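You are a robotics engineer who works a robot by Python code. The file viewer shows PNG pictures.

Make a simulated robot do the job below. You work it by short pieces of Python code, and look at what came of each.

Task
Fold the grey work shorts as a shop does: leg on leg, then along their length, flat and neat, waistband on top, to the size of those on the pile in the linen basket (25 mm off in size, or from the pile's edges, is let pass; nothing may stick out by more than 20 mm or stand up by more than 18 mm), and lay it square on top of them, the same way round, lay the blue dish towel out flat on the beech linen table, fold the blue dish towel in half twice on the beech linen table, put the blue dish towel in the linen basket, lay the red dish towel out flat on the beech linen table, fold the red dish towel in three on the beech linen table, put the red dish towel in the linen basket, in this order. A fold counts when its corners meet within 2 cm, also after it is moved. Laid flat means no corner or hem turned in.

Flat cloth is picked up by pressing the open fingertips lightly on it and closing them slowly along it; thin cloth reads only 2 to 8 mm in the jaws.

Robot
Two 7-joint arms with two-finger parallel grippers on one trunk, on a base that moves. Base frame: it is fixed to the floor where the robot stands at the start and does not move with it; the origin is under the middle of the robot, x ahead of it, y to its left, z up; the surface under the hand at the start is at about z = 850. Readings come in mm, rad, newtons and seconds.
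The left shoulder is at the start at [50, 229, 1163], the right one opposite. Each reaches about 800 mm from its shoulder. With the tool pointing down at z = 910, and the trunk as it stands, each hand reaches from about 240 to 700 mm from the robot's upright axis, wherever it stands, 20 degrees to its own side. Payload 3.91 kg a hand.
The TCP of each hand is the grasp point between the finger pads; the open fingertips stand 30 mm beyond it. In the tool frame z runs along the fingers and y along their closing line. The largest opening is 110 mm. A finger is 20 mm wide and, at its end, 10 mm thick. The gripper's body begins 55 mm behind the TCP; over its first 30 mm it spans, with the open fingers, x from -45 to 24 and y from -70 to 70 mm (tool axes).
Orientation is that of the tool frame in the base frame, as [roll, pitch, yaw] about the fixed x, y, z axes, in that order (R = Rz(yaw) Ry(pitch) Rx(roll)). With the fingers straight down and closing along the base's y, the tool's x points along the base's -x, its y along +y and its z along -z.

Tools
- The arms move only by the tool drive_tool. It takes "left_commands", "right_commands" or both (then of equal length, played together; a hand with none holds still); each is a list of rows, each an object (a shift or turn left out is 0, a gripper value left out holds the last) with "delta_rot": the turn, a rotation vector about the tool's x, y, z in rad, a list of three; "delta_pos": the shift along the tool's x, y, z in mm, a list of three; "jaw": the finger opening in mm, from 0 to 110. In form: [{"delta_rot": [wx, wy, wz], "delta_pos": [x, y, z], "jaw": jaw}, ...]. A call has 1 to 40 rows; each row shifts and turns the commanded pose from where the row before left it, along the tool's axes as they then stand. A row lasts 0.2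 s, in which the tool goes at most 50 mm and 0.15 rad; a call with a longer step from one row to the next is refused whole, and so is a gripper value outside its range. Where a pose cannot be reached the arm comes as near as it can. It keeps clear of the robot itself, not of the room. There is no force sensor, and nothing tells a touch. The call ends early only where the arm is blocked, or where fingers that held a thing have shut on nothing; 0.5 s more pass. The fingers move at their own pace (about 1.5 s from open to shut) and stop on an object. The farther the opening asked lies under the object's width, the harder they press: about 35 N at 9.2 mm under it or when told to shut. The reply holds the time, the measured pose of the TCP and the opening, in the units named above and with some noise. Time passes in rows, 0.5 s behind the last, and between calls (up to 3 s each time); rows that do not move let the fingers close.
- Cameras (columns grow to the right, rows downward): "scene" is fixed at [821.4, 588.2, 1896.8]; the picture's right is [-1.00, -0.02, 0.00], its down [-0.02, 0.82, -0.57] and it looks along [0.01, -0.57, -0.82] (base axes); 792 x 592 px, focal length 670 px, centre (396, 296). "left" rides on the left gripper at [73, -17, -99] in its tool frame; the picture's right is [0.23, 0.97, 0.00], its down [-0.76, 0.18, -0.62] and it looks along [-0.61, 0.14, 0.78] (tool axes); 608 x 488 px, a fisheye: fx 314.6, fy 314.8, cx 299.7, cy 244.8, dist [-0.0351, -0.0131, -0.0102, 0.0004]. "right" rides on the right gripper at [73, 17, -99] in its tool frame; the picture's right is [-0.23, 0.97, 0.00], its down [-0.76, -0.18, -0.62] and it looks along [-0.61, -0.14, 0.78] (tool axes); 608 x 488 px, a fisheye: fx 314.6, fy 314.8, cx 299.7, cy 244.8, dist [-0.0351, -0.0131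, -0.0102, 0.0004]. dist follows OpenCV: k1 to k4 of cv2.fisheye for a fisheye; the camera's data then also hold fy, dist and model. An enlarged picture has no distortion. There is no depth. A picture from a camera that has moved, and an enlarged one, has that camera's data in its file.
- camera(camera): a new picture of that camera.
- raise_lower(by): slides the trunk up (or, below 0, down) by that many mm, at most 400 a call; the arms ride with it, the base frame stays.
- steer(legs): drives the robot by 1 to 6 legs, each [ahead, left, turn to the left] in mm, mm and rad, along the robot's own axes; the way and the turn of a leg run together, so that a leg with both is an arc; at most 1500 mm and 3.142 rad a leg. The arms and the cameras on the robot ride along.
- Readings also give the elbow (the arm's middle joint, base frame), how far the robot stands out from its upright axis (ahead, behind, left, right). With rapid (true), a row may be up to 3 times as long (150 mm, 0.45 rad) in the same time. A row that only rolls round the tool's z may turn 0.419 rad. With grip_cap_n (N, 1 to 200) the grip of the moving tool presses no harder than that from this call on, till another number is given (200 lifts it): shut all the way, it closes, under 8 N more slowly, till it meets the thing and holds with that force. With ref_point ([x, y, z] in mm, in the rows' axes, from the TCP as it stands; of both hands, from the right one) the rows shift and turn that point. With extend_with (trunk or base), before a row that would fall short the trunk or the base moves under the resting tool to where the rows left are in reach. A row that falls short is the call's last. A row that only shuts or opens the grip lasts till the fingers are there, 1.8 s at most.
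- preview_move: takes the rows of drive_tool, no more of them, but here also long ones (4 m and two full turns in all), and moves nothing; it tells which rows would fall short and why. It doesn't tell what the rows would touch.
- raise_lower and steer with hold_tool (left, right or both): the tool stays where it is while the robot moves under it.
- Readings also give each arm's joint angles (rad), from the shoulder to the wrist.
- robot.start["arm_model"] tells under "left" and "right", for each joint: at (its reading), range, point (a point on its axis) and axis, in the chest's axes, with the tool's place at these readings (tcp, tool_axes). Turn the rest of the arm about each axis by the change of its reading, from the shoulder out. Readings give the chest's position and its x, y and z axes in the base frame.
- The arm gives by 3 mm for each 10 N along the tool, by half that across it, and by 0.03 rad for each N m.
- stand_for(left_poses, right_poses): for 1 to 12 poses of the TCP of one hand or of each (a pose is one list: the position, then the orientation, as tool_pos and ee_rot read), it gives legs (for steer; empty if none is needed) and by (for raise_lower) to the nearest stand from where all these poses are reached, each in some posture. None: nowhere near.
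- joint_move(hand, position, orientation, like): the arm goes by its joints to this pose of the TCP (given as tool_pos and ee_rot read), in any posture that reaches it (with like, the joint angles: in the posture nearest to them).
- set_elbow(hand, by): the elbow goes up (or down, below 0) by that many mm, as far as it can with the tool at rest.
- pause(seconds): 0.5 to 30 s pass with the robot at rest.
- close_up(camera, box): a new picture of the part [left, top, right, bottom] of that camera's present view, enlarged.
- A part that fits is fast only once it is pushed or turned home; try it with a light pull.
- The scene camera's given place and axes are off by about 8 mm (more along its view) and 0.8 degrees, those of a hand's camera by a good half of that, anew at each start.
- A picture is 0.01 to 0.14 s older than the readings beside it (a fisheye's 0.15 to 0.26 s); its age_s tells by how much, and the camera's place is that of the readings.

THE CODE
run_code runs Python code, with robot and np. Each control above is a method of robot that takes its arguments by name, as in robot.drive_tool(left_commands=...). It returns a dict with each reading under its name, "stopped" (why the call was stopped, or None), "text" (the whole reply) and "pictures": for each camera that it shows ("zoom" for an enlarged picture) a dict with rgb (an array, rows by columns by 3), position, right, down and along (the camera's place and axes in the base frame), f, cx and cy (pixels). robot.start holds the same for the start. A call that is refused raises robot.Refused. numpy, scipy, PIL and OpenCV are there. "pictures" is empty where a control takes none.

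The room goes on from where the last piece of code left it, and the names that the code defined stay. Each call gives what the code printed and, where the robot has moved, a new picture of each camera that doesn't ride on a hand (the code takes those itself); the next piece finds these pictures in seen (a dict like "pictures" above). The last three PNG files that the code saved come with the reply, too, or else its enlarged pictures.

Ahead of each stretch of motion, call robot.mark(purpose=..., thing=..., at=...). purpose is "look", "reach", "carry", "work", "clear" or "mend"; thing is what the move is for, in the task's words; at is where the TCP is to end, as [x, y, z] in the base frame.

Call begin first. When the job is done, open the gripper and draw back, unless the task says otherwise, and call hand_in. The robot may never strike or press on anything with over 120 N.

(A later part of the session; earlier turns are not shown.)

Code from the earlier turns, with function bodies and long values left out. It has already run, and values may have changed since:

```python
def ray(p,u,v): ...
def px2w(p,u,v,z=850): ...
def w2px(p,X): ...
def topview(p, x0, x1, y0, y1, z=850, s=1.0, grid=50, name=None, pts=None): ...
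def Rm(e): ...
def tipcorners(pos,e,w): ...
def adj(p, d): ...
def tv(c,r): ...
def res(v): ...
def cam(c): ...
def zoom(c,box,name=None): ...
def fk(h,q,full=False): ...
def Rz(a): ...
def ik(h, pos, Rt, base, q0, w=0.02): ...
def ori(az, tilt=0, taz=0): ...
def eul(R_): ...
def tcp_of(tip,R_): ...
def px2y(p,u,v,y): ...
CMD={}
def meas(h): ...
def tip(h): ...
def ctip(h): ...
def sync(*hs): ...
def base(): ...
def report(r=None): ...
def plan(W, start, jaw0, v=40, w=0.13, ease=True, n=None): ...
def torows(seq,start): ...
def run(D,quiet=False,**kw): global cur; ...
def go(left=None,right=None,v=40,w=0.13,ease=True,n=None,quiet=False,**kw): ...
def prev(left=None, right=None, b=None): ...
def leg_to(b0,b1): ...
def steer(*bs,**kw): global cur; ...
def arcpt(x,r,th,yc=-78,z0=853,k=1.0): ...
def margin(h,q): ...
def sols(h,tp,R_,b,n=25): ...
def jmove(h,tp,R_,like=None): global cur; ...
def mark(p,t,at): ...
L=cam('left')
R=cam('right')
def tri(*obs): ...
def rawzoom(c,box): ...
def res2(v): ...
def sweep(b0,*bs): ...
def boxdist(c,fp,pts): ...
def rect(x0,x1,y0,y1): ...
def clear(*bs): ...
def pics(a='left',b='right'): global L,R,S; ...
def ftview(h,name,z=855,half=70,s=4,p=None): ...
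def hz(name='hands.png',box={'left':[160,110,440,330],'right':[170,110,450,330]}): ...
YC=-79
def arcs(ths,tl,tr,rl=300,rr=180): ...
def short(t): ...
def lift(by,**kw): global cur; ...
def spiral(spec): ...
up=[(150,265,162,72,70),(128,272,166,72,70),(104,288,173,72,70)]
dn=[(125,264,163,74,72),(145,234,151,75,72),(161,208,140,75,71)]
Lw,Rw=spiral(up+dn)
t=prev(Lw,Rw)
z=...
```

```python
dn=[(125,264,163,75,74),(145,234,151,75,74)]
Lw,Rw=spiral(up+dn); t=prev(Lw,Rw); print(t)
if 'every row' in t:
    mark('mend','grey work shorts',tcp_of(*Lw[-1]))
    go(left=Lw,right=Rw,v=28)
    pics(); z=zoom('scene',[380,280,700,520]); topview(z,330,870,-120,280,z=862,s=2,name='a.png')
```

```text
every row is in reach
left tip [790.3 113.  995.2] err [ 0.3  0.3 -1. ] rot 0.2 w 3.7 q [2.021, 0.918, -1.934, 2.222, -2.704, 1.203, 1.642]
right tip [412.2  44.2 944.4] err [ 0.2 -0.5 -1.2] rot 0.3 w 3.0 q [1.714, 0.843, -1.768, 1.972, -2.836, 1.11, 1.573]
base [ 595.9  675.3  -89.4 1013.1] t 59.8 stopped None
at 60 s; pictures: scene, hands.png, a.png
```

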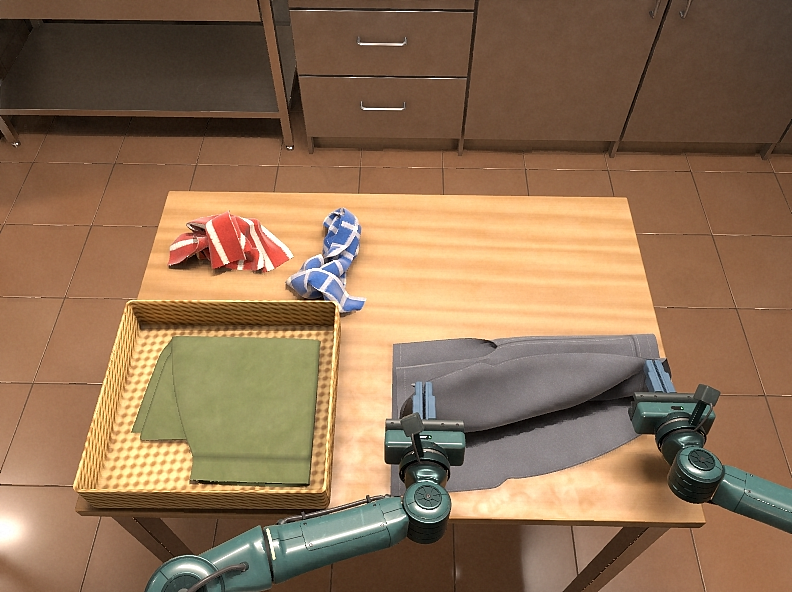

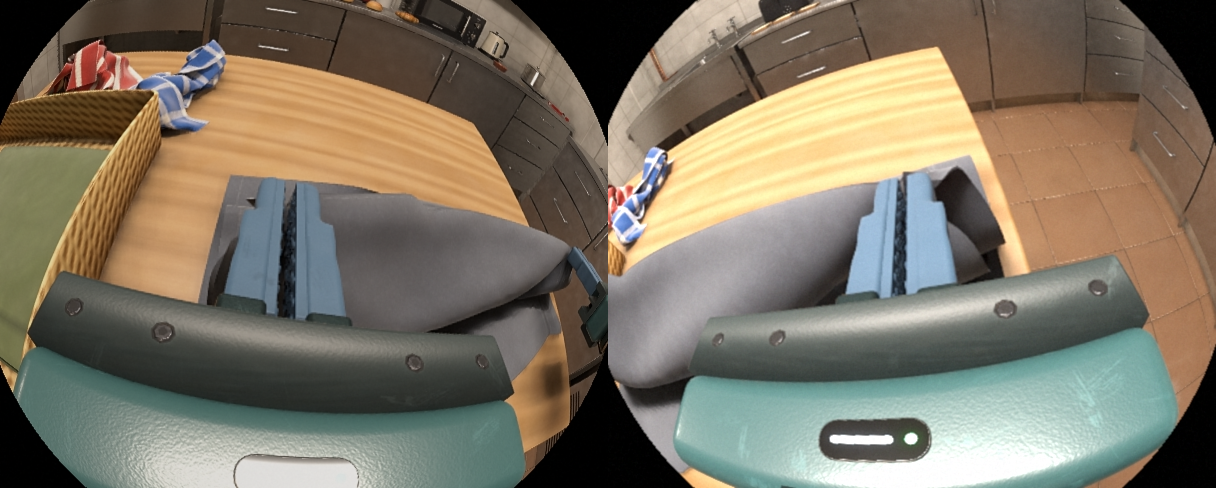

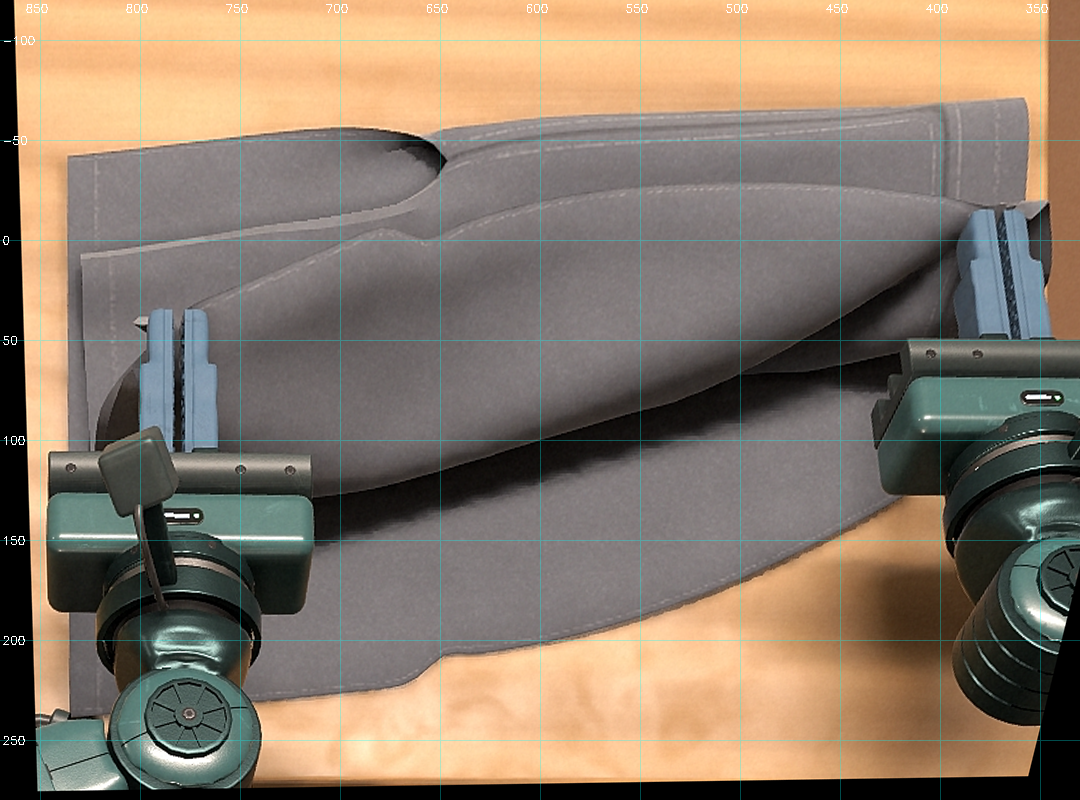

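```python
spec=[((20,225),(-20,145),72),((-88,288),(-80,172),70),((-60,248),(-45,160),72),((-10,195),(-5,130),74),((50,130),(30,92),74)]
def tri_path(spec,xl=795,xr=412):
    return [([xl,a[0],862+a[1]],ori(90,t,-90)) for a,b,t in spec],[([xr,b[0],859+b[1]],ori(90,min(t,73),-90)) for a,b,t in spec]
Lw,Rw=tri_path(spec); t=prev(Lw,Rw); print(t)
if 'every row' in t:
    mark('mend','grey work shorts',tcp_of(*Lw[-1]))
    go(left=Lw[:2],right=Rw[:2],v=30,quiet=True)
    za=zoom('scene',[380,200,700,520],'b.png')
    go(left=Lw[2:],right=Rw[2:],v=24)
    pics(); z=zoom('scene',[380,280,700,520]); topview(z,330,870,-120,280,z=862,s=2,name='a.png')
```

```text
every row is in reach
left tip [795.4  50.2 990.9] err [ 0.4  0.2 -1.1] rot 0.3 w 3.7 q [1.96, 0.841, -1.92, 1.977, -2.684, 1.042, 1.583]
right tip [412.5  29.4 949.3] err [ 0.5 -0.6 -1.7] rot 0.4 w 3.0 q [1.724, 0.82, -1.765, 1.909, -2.796, 1.068, 1.541]
base [ 596.2  675.2  -89.4 1014.1] t 65.8 stopped None
at 66 s; pictures: scene, b.png, hands.png, a.png
```

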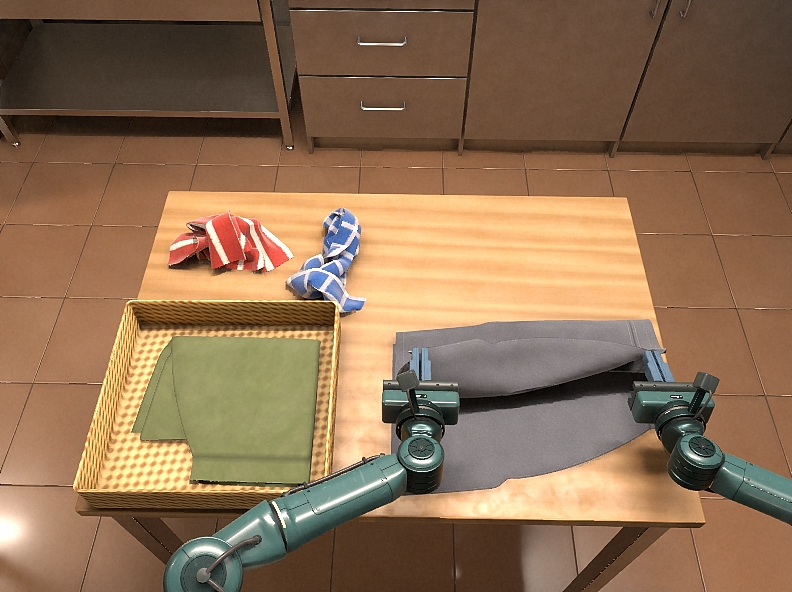

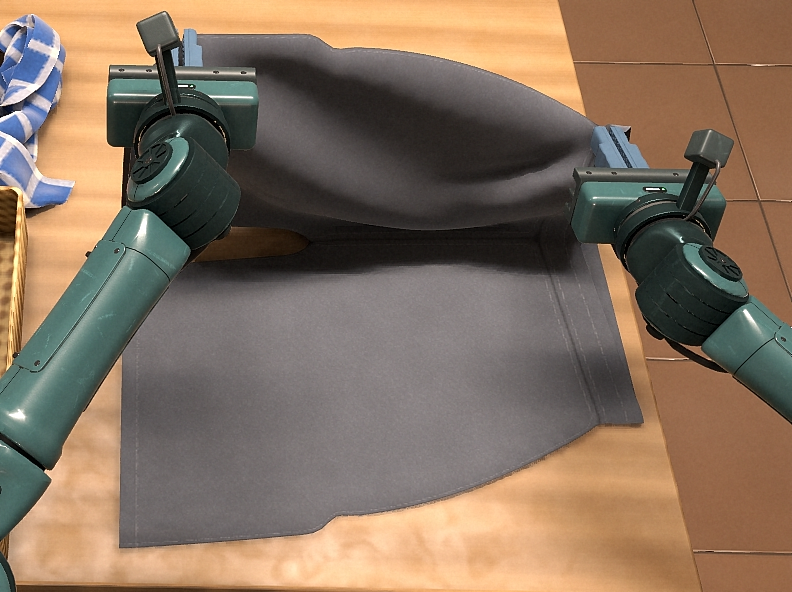

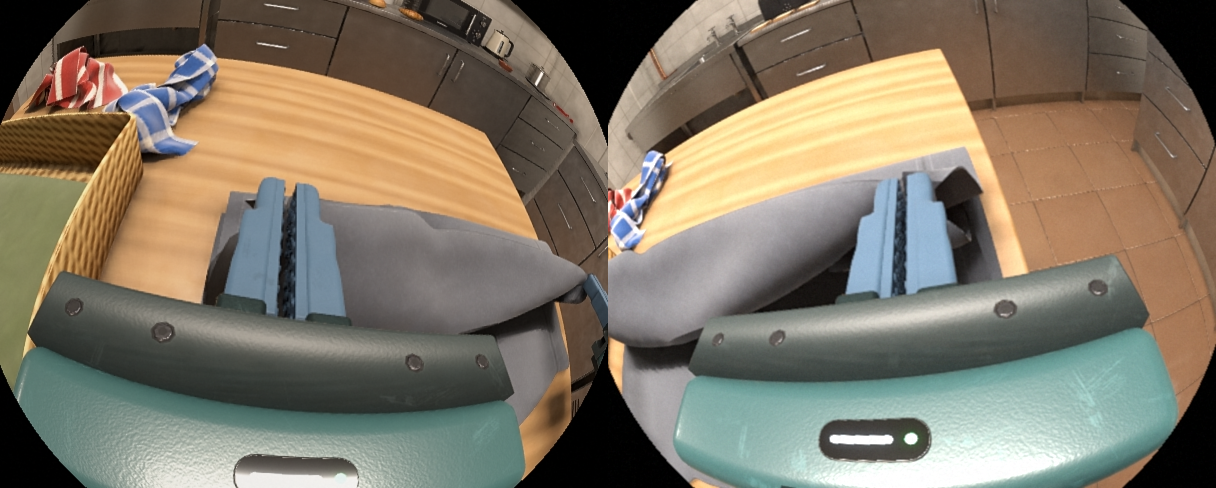

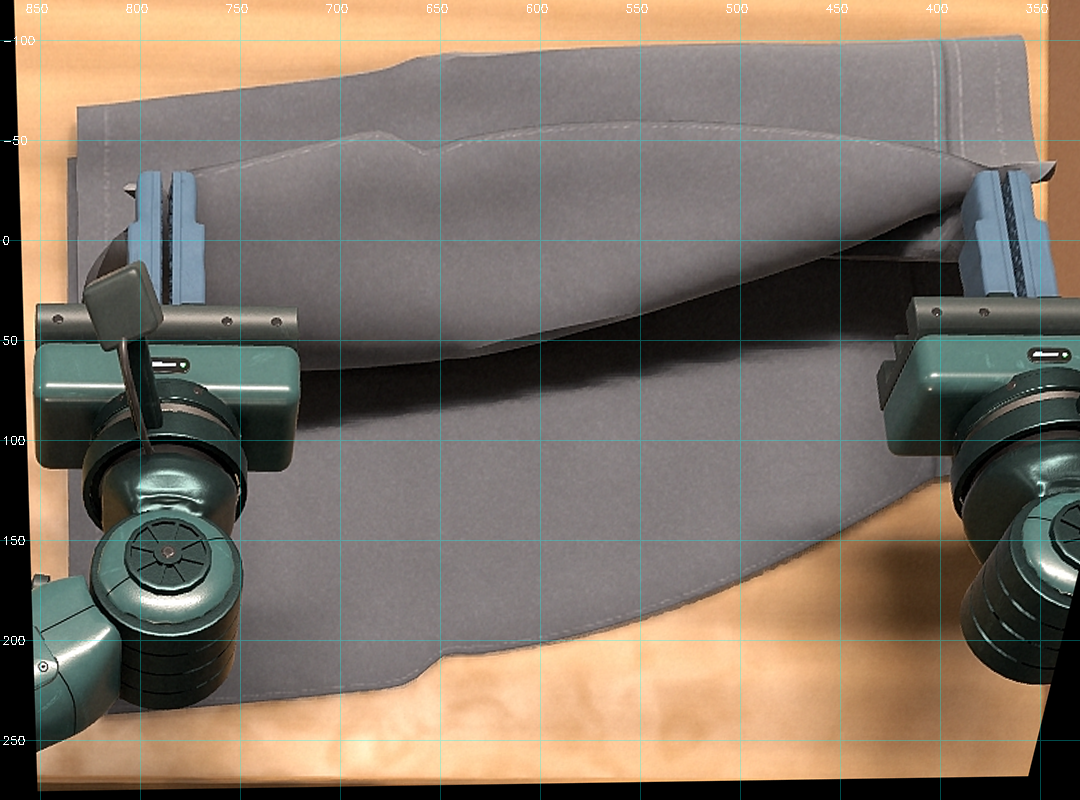

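```python
zr=zoom('right',[250,110,430,290],'a.png'); zl=zoom('left',[170,150,330,310],'b.png'); z=zoom('scene',[380,280,700,520],'c.png')
```

```text
at 66 s; pictures: a.png, b.png, c.png
```

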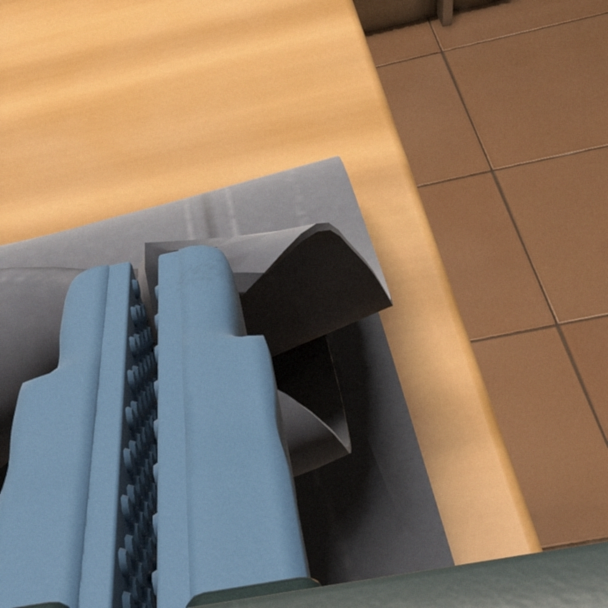

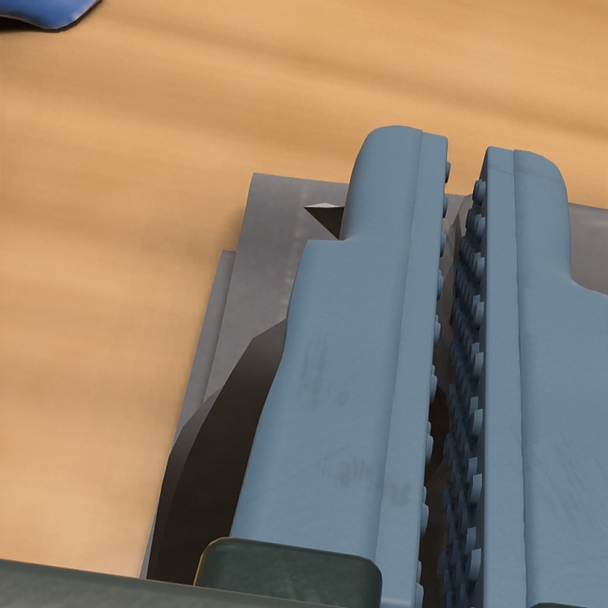

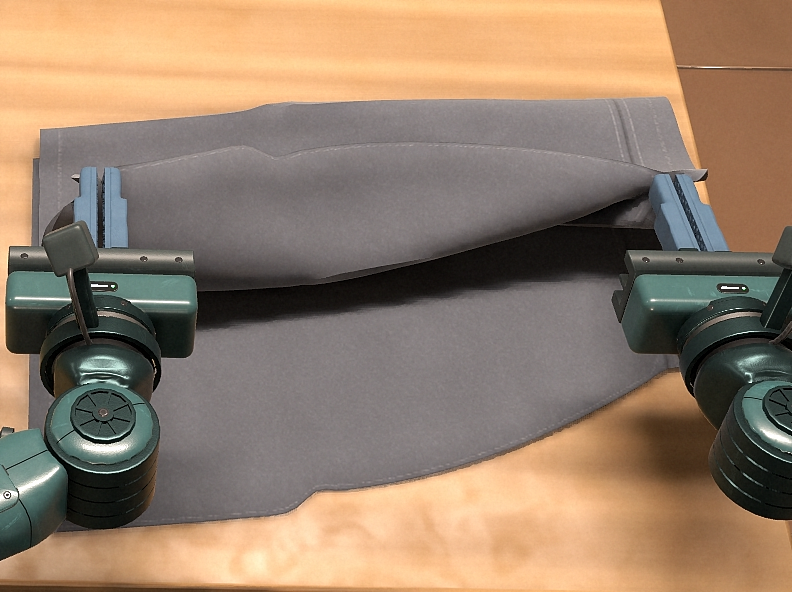

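```python
print('top',tri((z,40,129),(zl,253,173)),'bottom',tri((z,33,158),(zl,222,251)),'waist',tri((z,667,97),(zr,340,156)))
for zz in (856,865,875): print(zz,px2w(z,40,129,zz).round(0),px2w(zl,253,173,zz).round(0),px2w(z,33,158,zz).round(0),px2w(zl,222,251,zz).round(0),px2w(z,667,97,zz).round(0),px2w(zr,340,156,zz).round(0))
zoom('scene',[385,315,525,400],'a.png');
```

```text
top (array([833.5, -49. , 887.7]), array([2.6, 2.6])) bottom (array([837.7, -29.2, 879.4]), array([2.2, 2.2])) waist (array([367.6, -90.5, 876.5]), array([2.7, 2.7]))
856 [832. -70. 856.] [840. -78. 856.] [836. -45. 856.] [843. -47. 856.] [ 356. -106.  856.] [ 367. -113.  856.]
865 [831. -65. 865.] [839. -69. 865.] [836. -39. 865.] [842. -39. 865.] [ 360. -100.  865.] [ 368. -102.  865.]
875 [831. -58. 875.] [838. -60. 875.] [836. -33. 875.] [840. -31. 875.] [364. -94. 875.] [370. -89. 875.]
at 66 s; pictures: a.png
```

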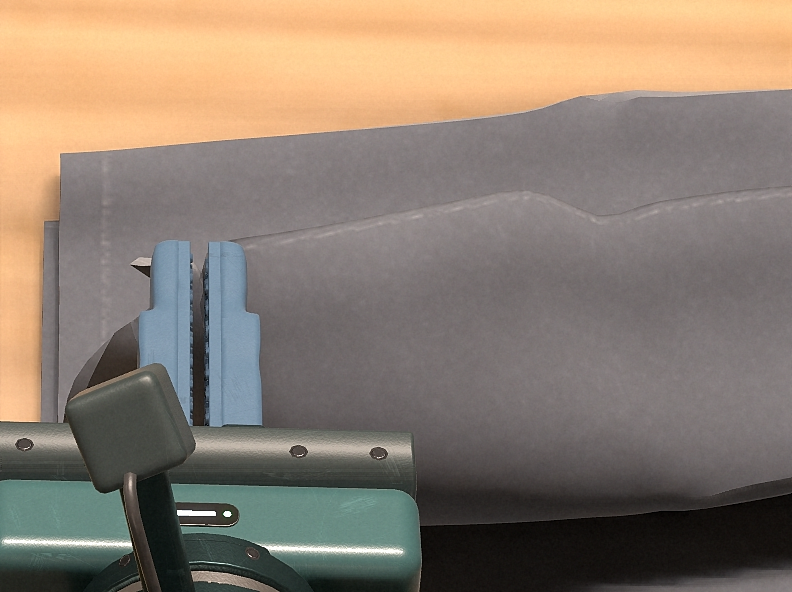

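```python
Lw,Rw=tri_path([((75,120),(50,85),74),((102,92),(66,66),73)],xl=797); t=prev(Lw,Rw); print(t)
if 'every row' in t:
    mark('work','grey work shorts',tcp_of(*Lw[-1]))
    go(left=Lw,right=Rw,v=18)
    pics(); z=zoom('scene',[380,280,700,520]); topview(z,330,870,-120,280,z=862,s=2,name='a.png')
```

```text
every row is in reach
left tip [797.  102.  952.8] err [ 0.   0.  -1.2] rot 0.4 w 3.7 q [1.925, 0.922, -1.962, 2.185, -2.789, 1.164, 1.676]
right tip [412.2  65.8 924. ] err [ 0.2 -0.2 -1. ] rot 0.3 w 3.0 q [1.948, 0.798, -2.11, 2.053, -2.857, 1.112, 1.819]
base [ 595.9  675.1  -89.4 1013. ] t 67.6 stopped None
at 68 s; pictures: scene, hands.png, a.png
```

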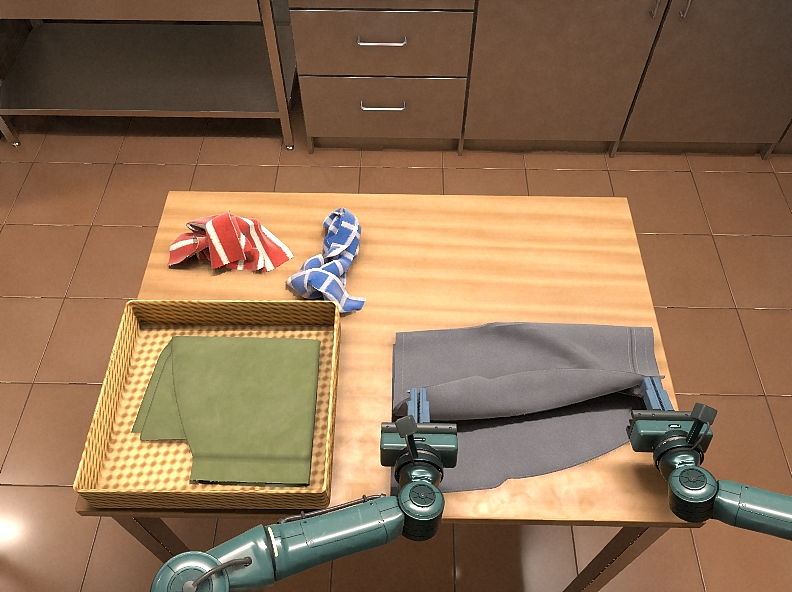

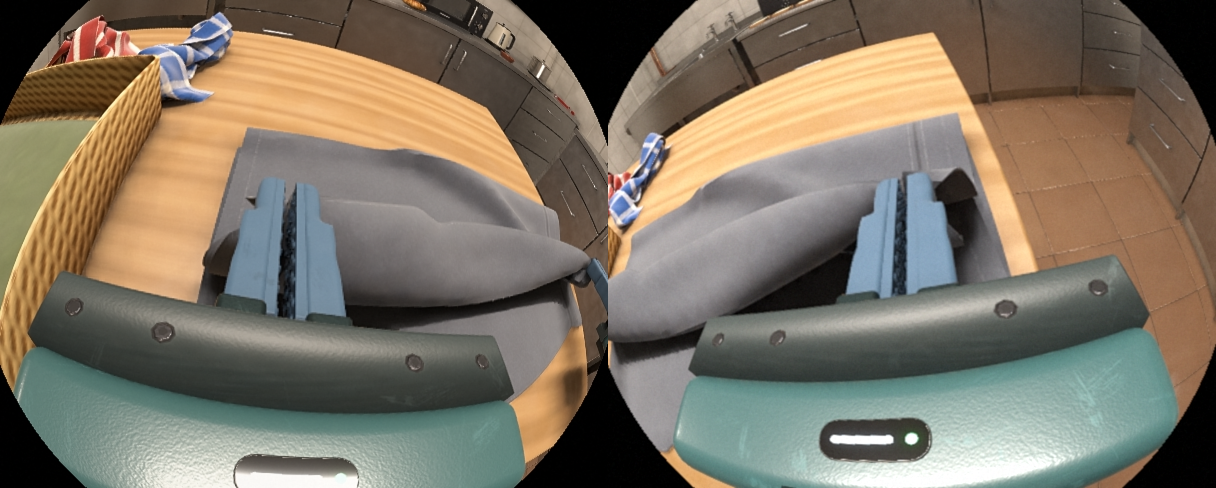

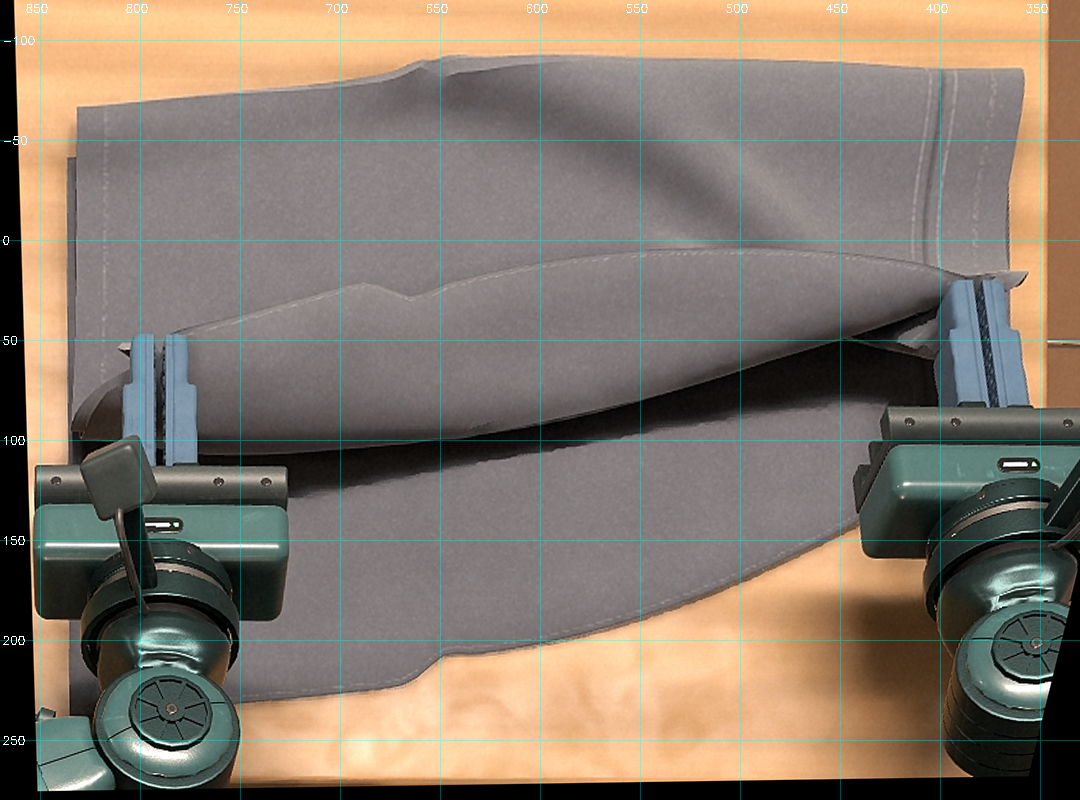

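```python
Lw,Rw=tri_path([((130,88),(71,62),72)],xl=798); t=prev(Lw,Rw); print(t)
if 'every row' in t:
    go(left=Lw,right=Rw,v=10)
    pics(); z=zoom('scene',[380,280,700,520]); topview(z,330,870,-120,280,z=862,s=2,name='a.png')
```

```text
every row is in reach
left tip [798.3 129.9 948.8] err [ 0.3 -0.1 -1.2] rot 0.3 w 3.7 q [1.948, 0.963, -1.977, 2.285, -2.777, 1.216, 1.684]
right tip [412.5  70.6 919.4] err [ 0.5 -0.4 -1.6] rot 0.3 w 3.0 q [1.946, 0.808, -2.107, 2.066, -2.843, 1.107, 1.805]
base [ 596.   675.1  -89.4 1012.6] t 69.3 stopped None
at 69 s; pictures: scene, hands.png, a.png
```

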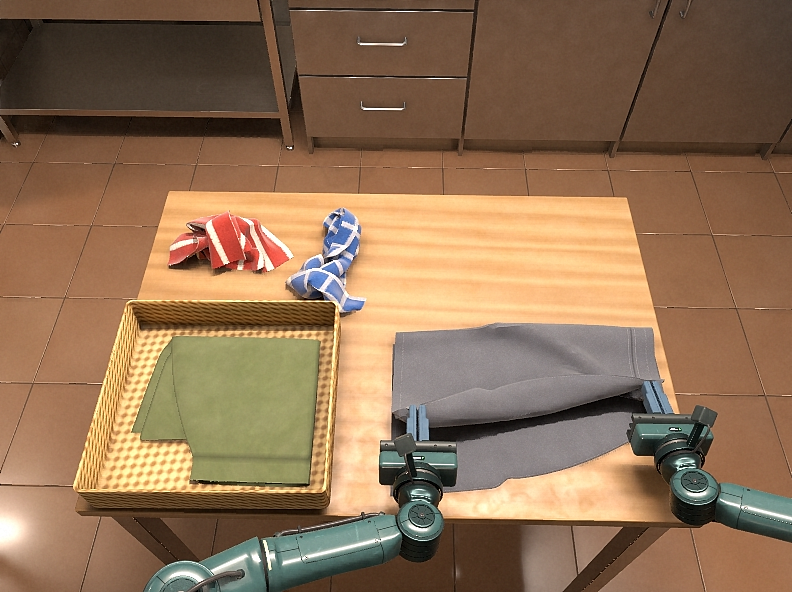

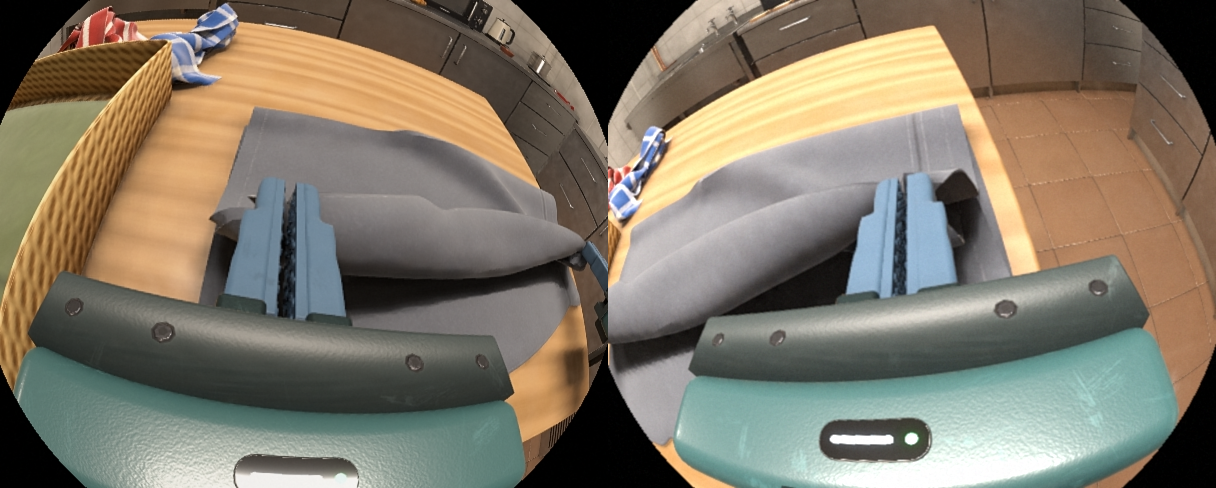

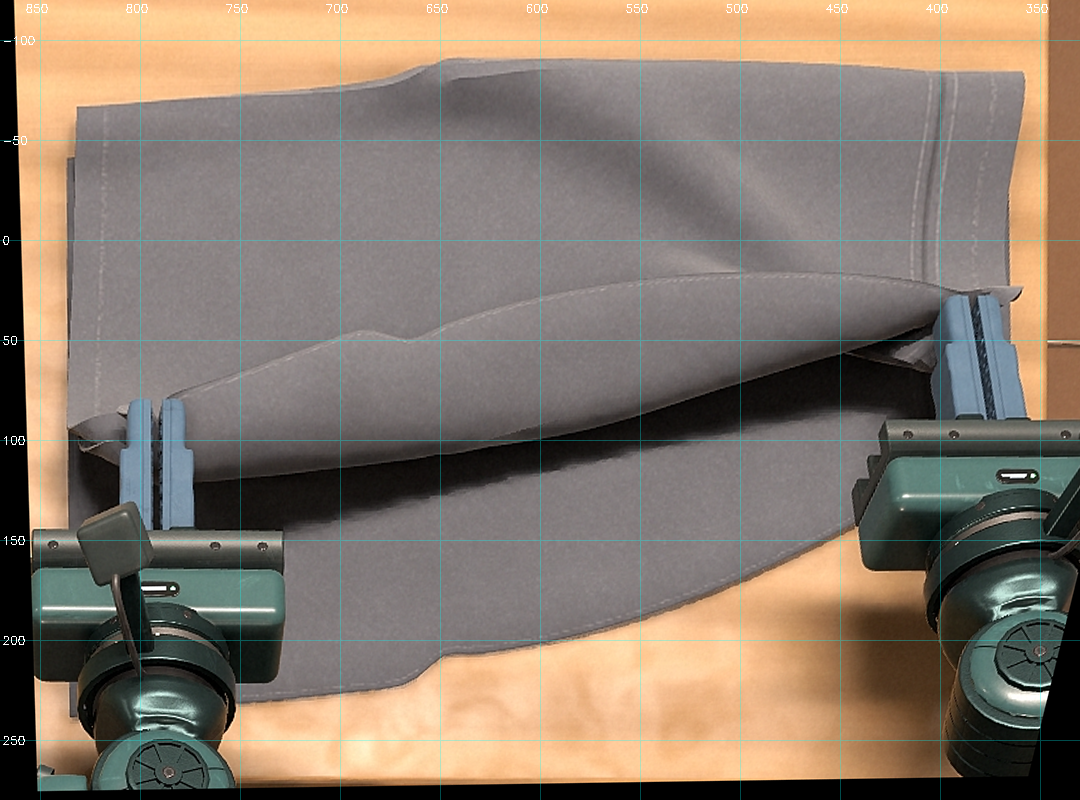

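```python
Lw,Rw=tri_path([((155,88),(78,62),72)],xl=798); t=prev(Lw,Rw); print(t)
if 'every row' in t:
    go(left=Lw,right=Rw,v=10)
    pics(); z=zoom('scene',[380,280,700,520]); topview(z,330,870,-120,280,z=862,s=2,name='a.png')
```

```text
every row is in reach
left tip [797.5 155.2 948.4] err [-0.5  0.2 -1.6] rot 0.3 w 3.7 q [1.946, 0.997, -1.967, 2.377, -2.784, 1.278, 1.691]
right tip [412.4  77.  919.5] err [ 0.4 -1.  -1.5] rot 0.3 w 3.0 q [1.948, 0.819, -2.105, 2.093, -2.847, 1.122, 1.805]
base [ 596.   675.1  -89.4 1012.6] t 70.5 stopped None
at 71 s; pictures: scene, hands.png, a.png
```

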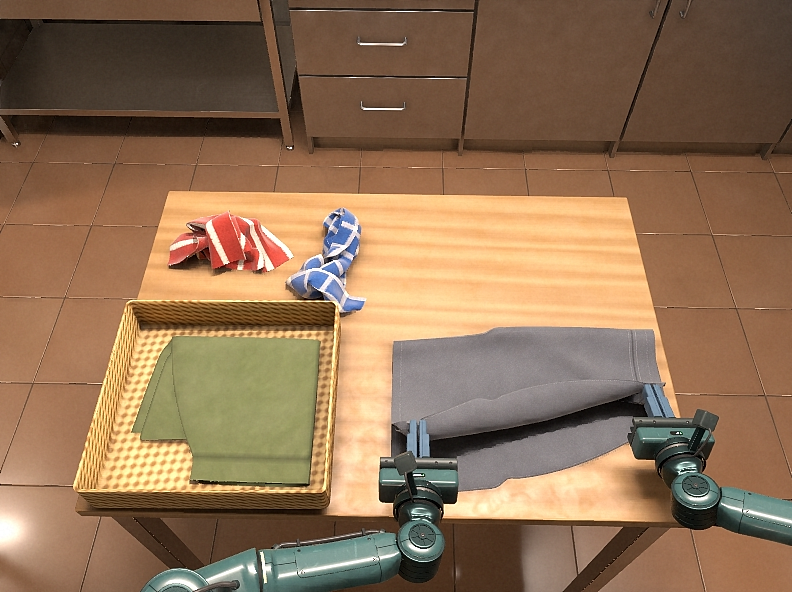

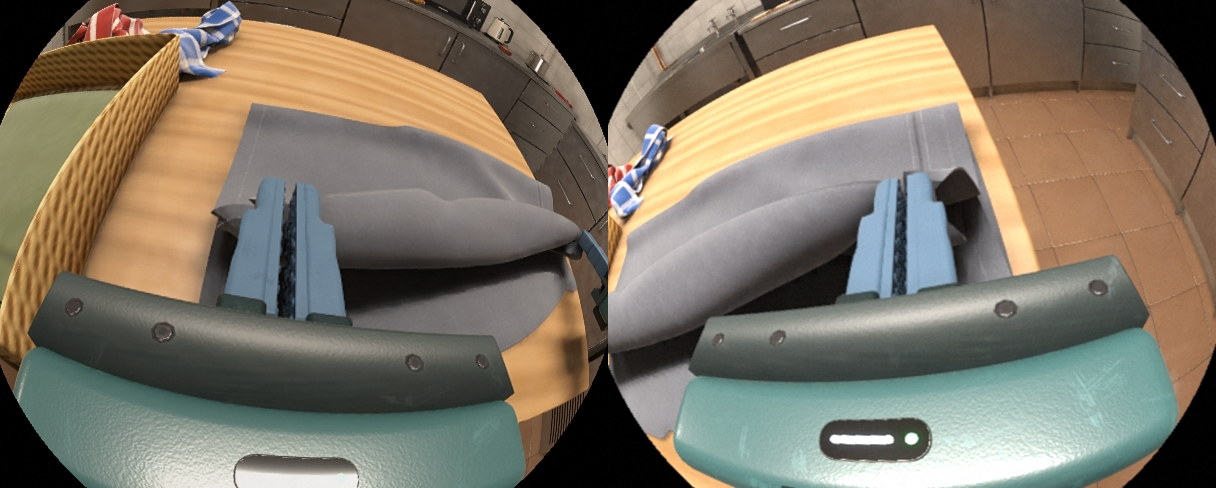

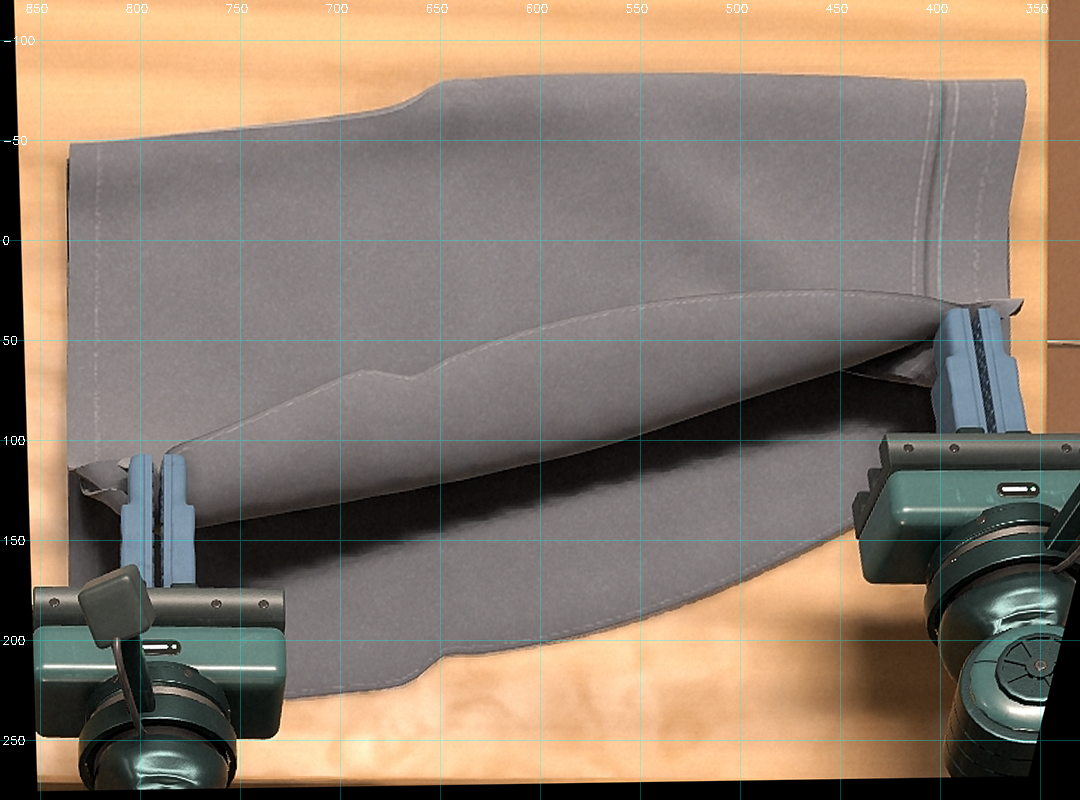

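```python
def jaws(**w):
    D={h:[(CMD[h][0],CMD[h][1],float(x))] for h,x in w.items()}; return run(D,quiet=True)
mark('clear','grey work shorts',[798,165,1040])
jaws(left=60,right=60)
go(left=[([798,160,1010],ori(90,55,-90),60)],right=[([412,85,1000],ori(90,55,-90),60)],v=35)
pics(); z=zoom('scene',[380,280,700,520]); topview(z,330,870,-120,280,z=862,s=2,name='a.png');
```

```text
left tip [ 798.2  159.4 1009.4] err [ 0.2 -0.6 -0.6] rot 0.1 w 59.8 q [2.204, 0.955, -1.833, 2.194, -2.051, 1.262, 1.335]
right tip [412.1  84.8 999.1] err [ 0.1 -0.2 -0.9] rot 0.3 w 59.8 q [2.244, 0.782, -2.028, 1.943, -2.056, 1.066, 1.346]
base [ 596.1  675.   -89.4 1012.8] t 73.2 stopped None
at 73 s; pictures: scene, hands.png, a.png
```

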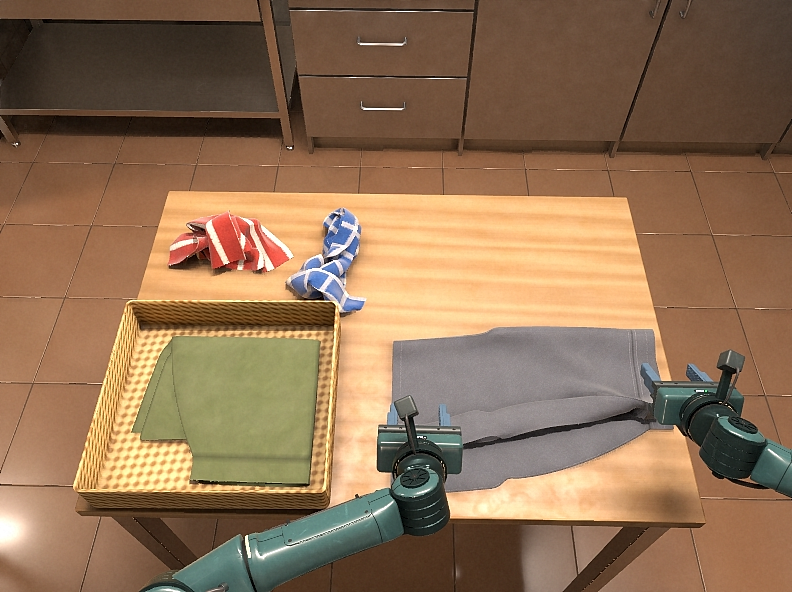

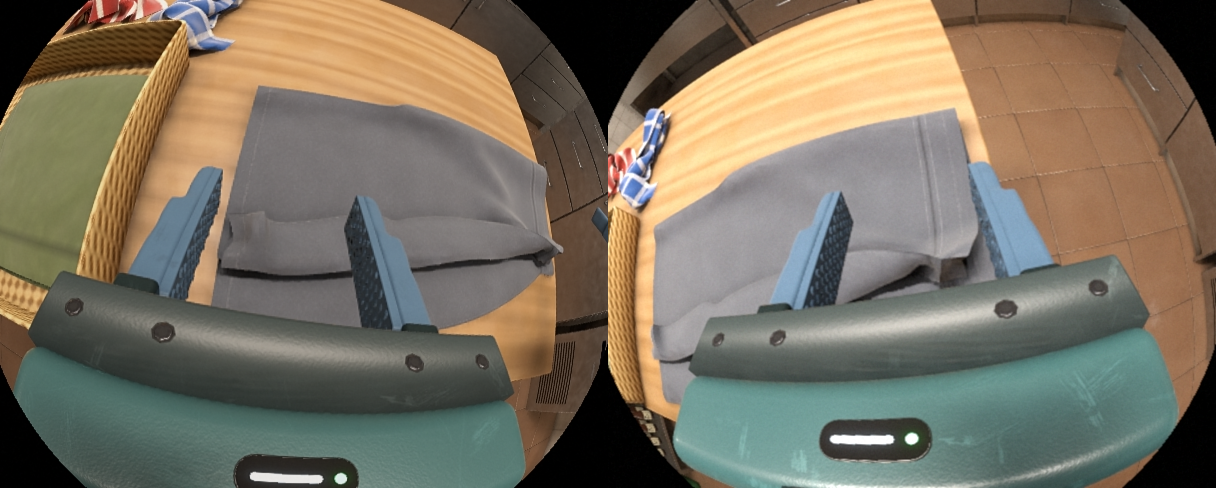

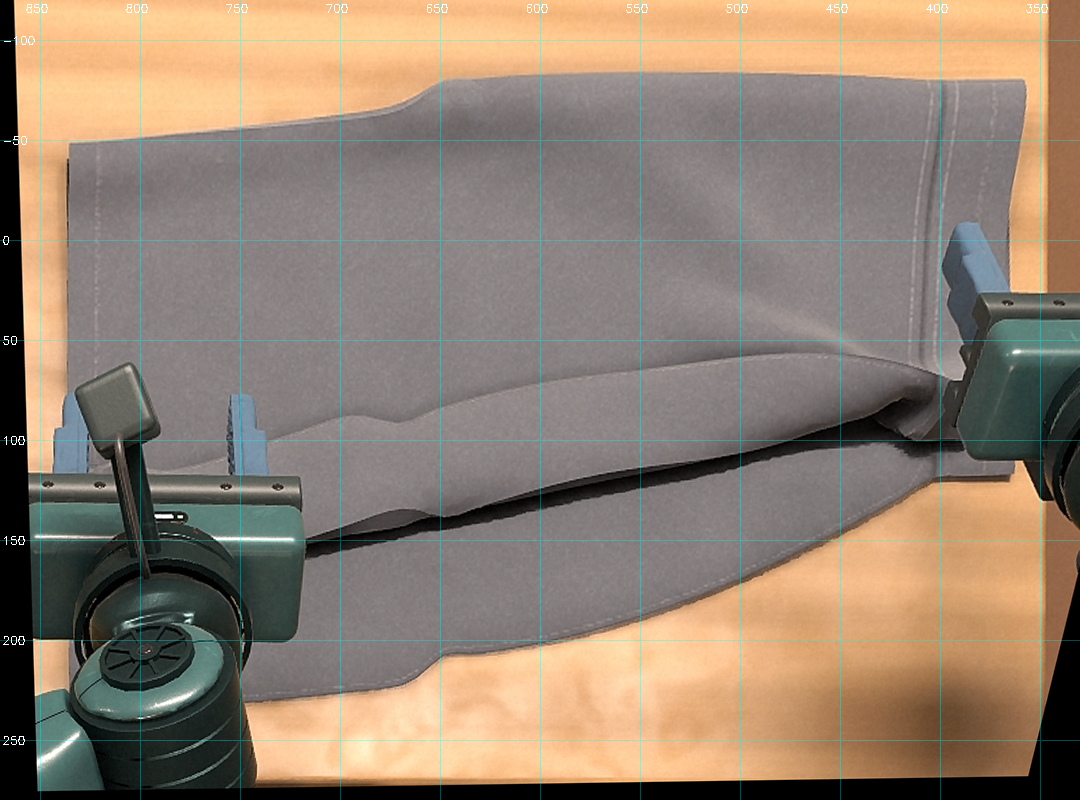

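```python
zl=zoom('left',[190,170,350,330],'a.png'); zr=zoom('right',[240,190,400,330],'b.png'); z=zoom('scene',[540,370,690,470],'c.png')
print(tri((zoom('scene',[380,280,700,520]),*w2px(zoom('scene',[380,280,700,520]),[690,87,862])),(R,703-608,304)))
```

```text
(array([690.3,  95. , 869.7]), array([3.9, 3.9]))
at 73 s; pictures: a.png, b.png, c.png
```

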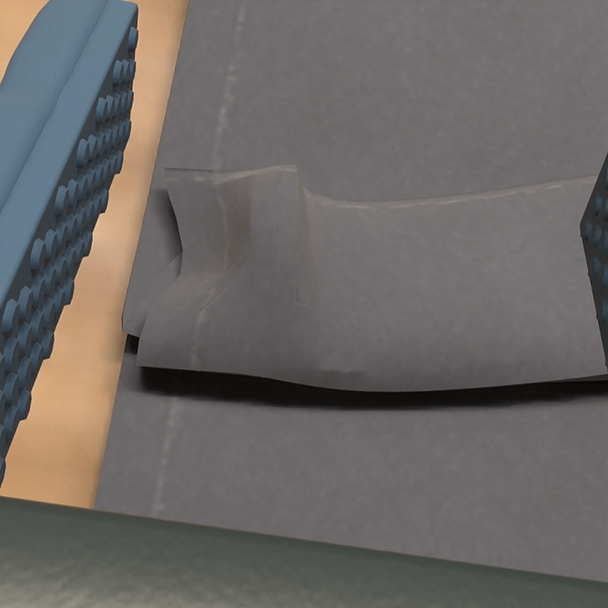

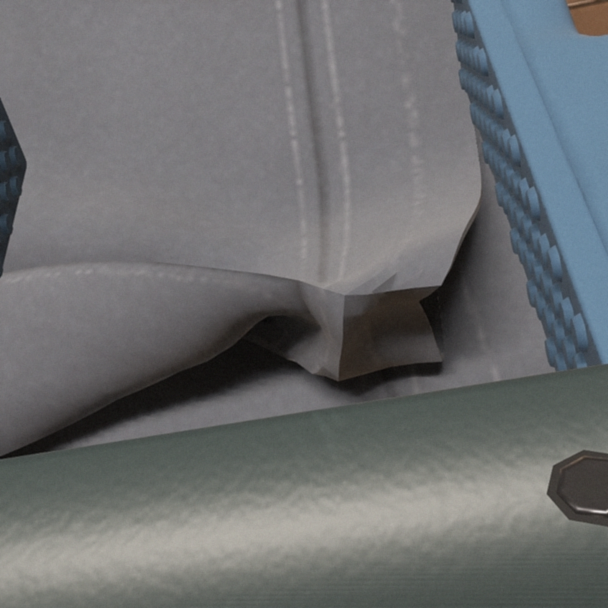

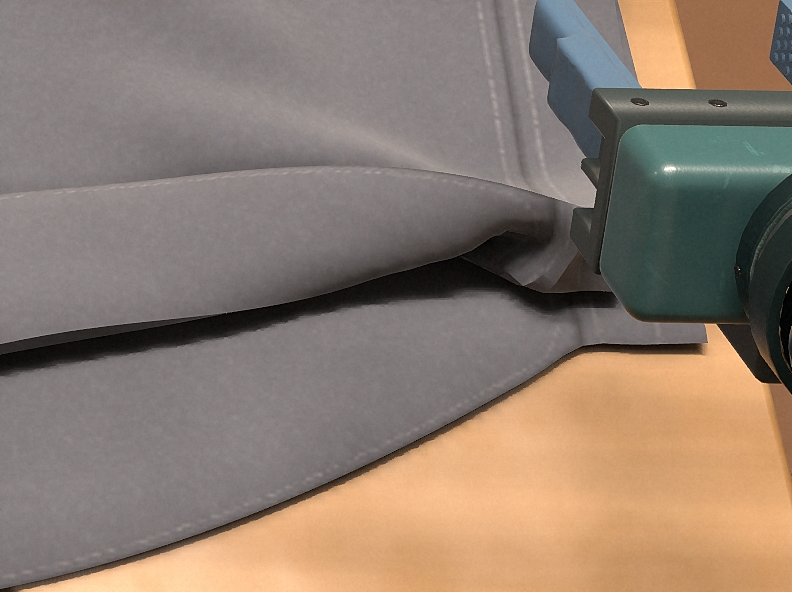

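```python
V=ori(90)
Lw=[([730,80,930],ori(90,15,-90),110),([715,60,885],V,110),([715,62,865],V,110)]
Rw=[([485,45,930],ori(90,15,-90),110),([497,35,885],V,110),([497,37,865],V,110)]
L2=[([712,150,865],V,110)];R2=[([492,115,865],V,110)]
t=prev(Lw+L2,Rw+R2);print(t)
if 'every row' in t:
    mark('mend','grey work shorts',[715,62,895])
    go(left=Lw,right=Rw,v=30)
    hz('b.png',{'left':[100,100,480,380],'right':[130,100,510,380]})
```

```text
every row is in reach
left tip [714.8  62.  863.7] err [-0.2 -0.  -1.3] rot 0.1 w 107.6 q [1.784, 0.164, -1.806, 0.766, -1.279, 1.585, 0.571]
right tip [497.1  36.2 863.7] err [ 0.1 -0.8 -1.3] rot 0.2 w 108.6 q [1.758, -0.007, -1.892, 0.424, -1.199, 1.611, 0.417]
base [ 596.2  675.   -89.4 1012.5] t 75.7 stopped None
at 76 s; pictures: scene, b.png
```

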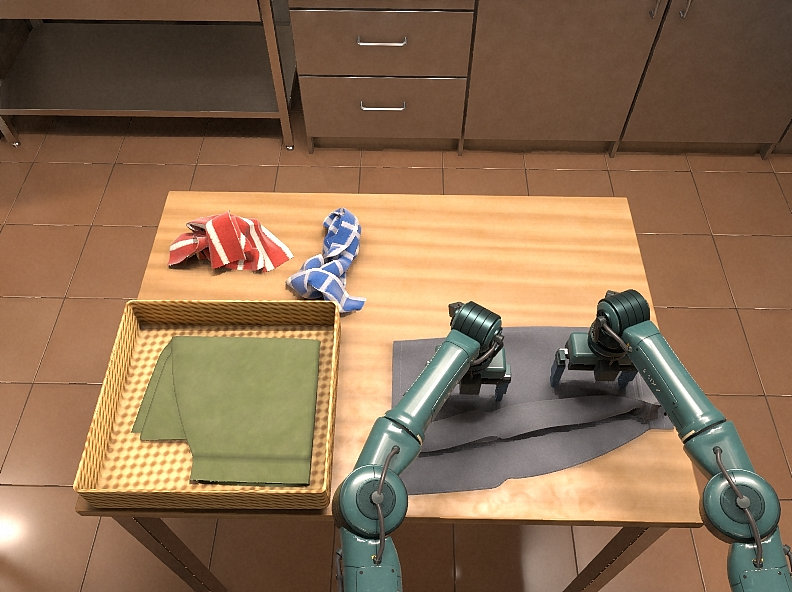

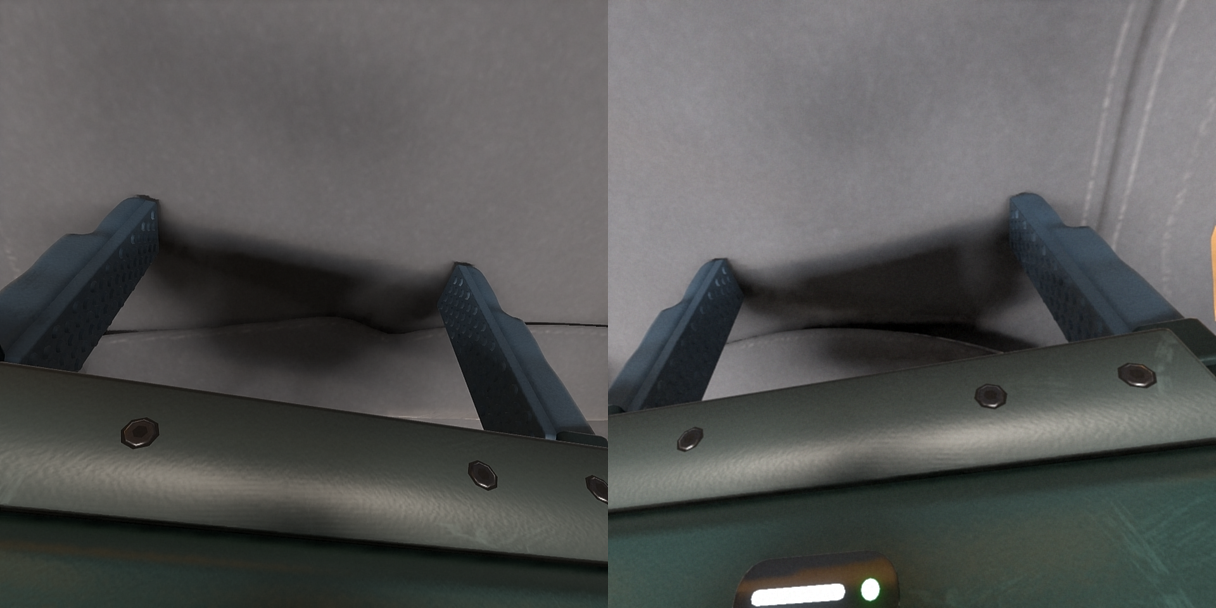

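```python
mark('mend','grey work shorts',[712,160,895])
go(left=[([712,160,865.5],V,110)],right=[([492,120,865.5],V,110)],v=14)
hz('b.png',{'left':[100,100,480,380],'right':[130,100,510,380]}); z=zoom('scene',[380,280,700,520],'a.png')
```

```text
left tip [711.9 158.9 864.7] err [-0.1 -1.1 -0.8] rot 0.3 w 107.6 q [1.874, 0.442, -1.798, 1.429, -1.286, 1.515, 0.942]
right tip [492.1 119.  864. ] err [ 0.1 -1.  -1.5] rot 0.2 w 108.6 q [1.913, 0.335, -1.925, 1.22, -1.187, 1.468, 0.817]
base [ 596.1  675.   -89.4 1012.5] t 78.0 stopped None
at 78 s; pictures: scene, b.png, a.png
```

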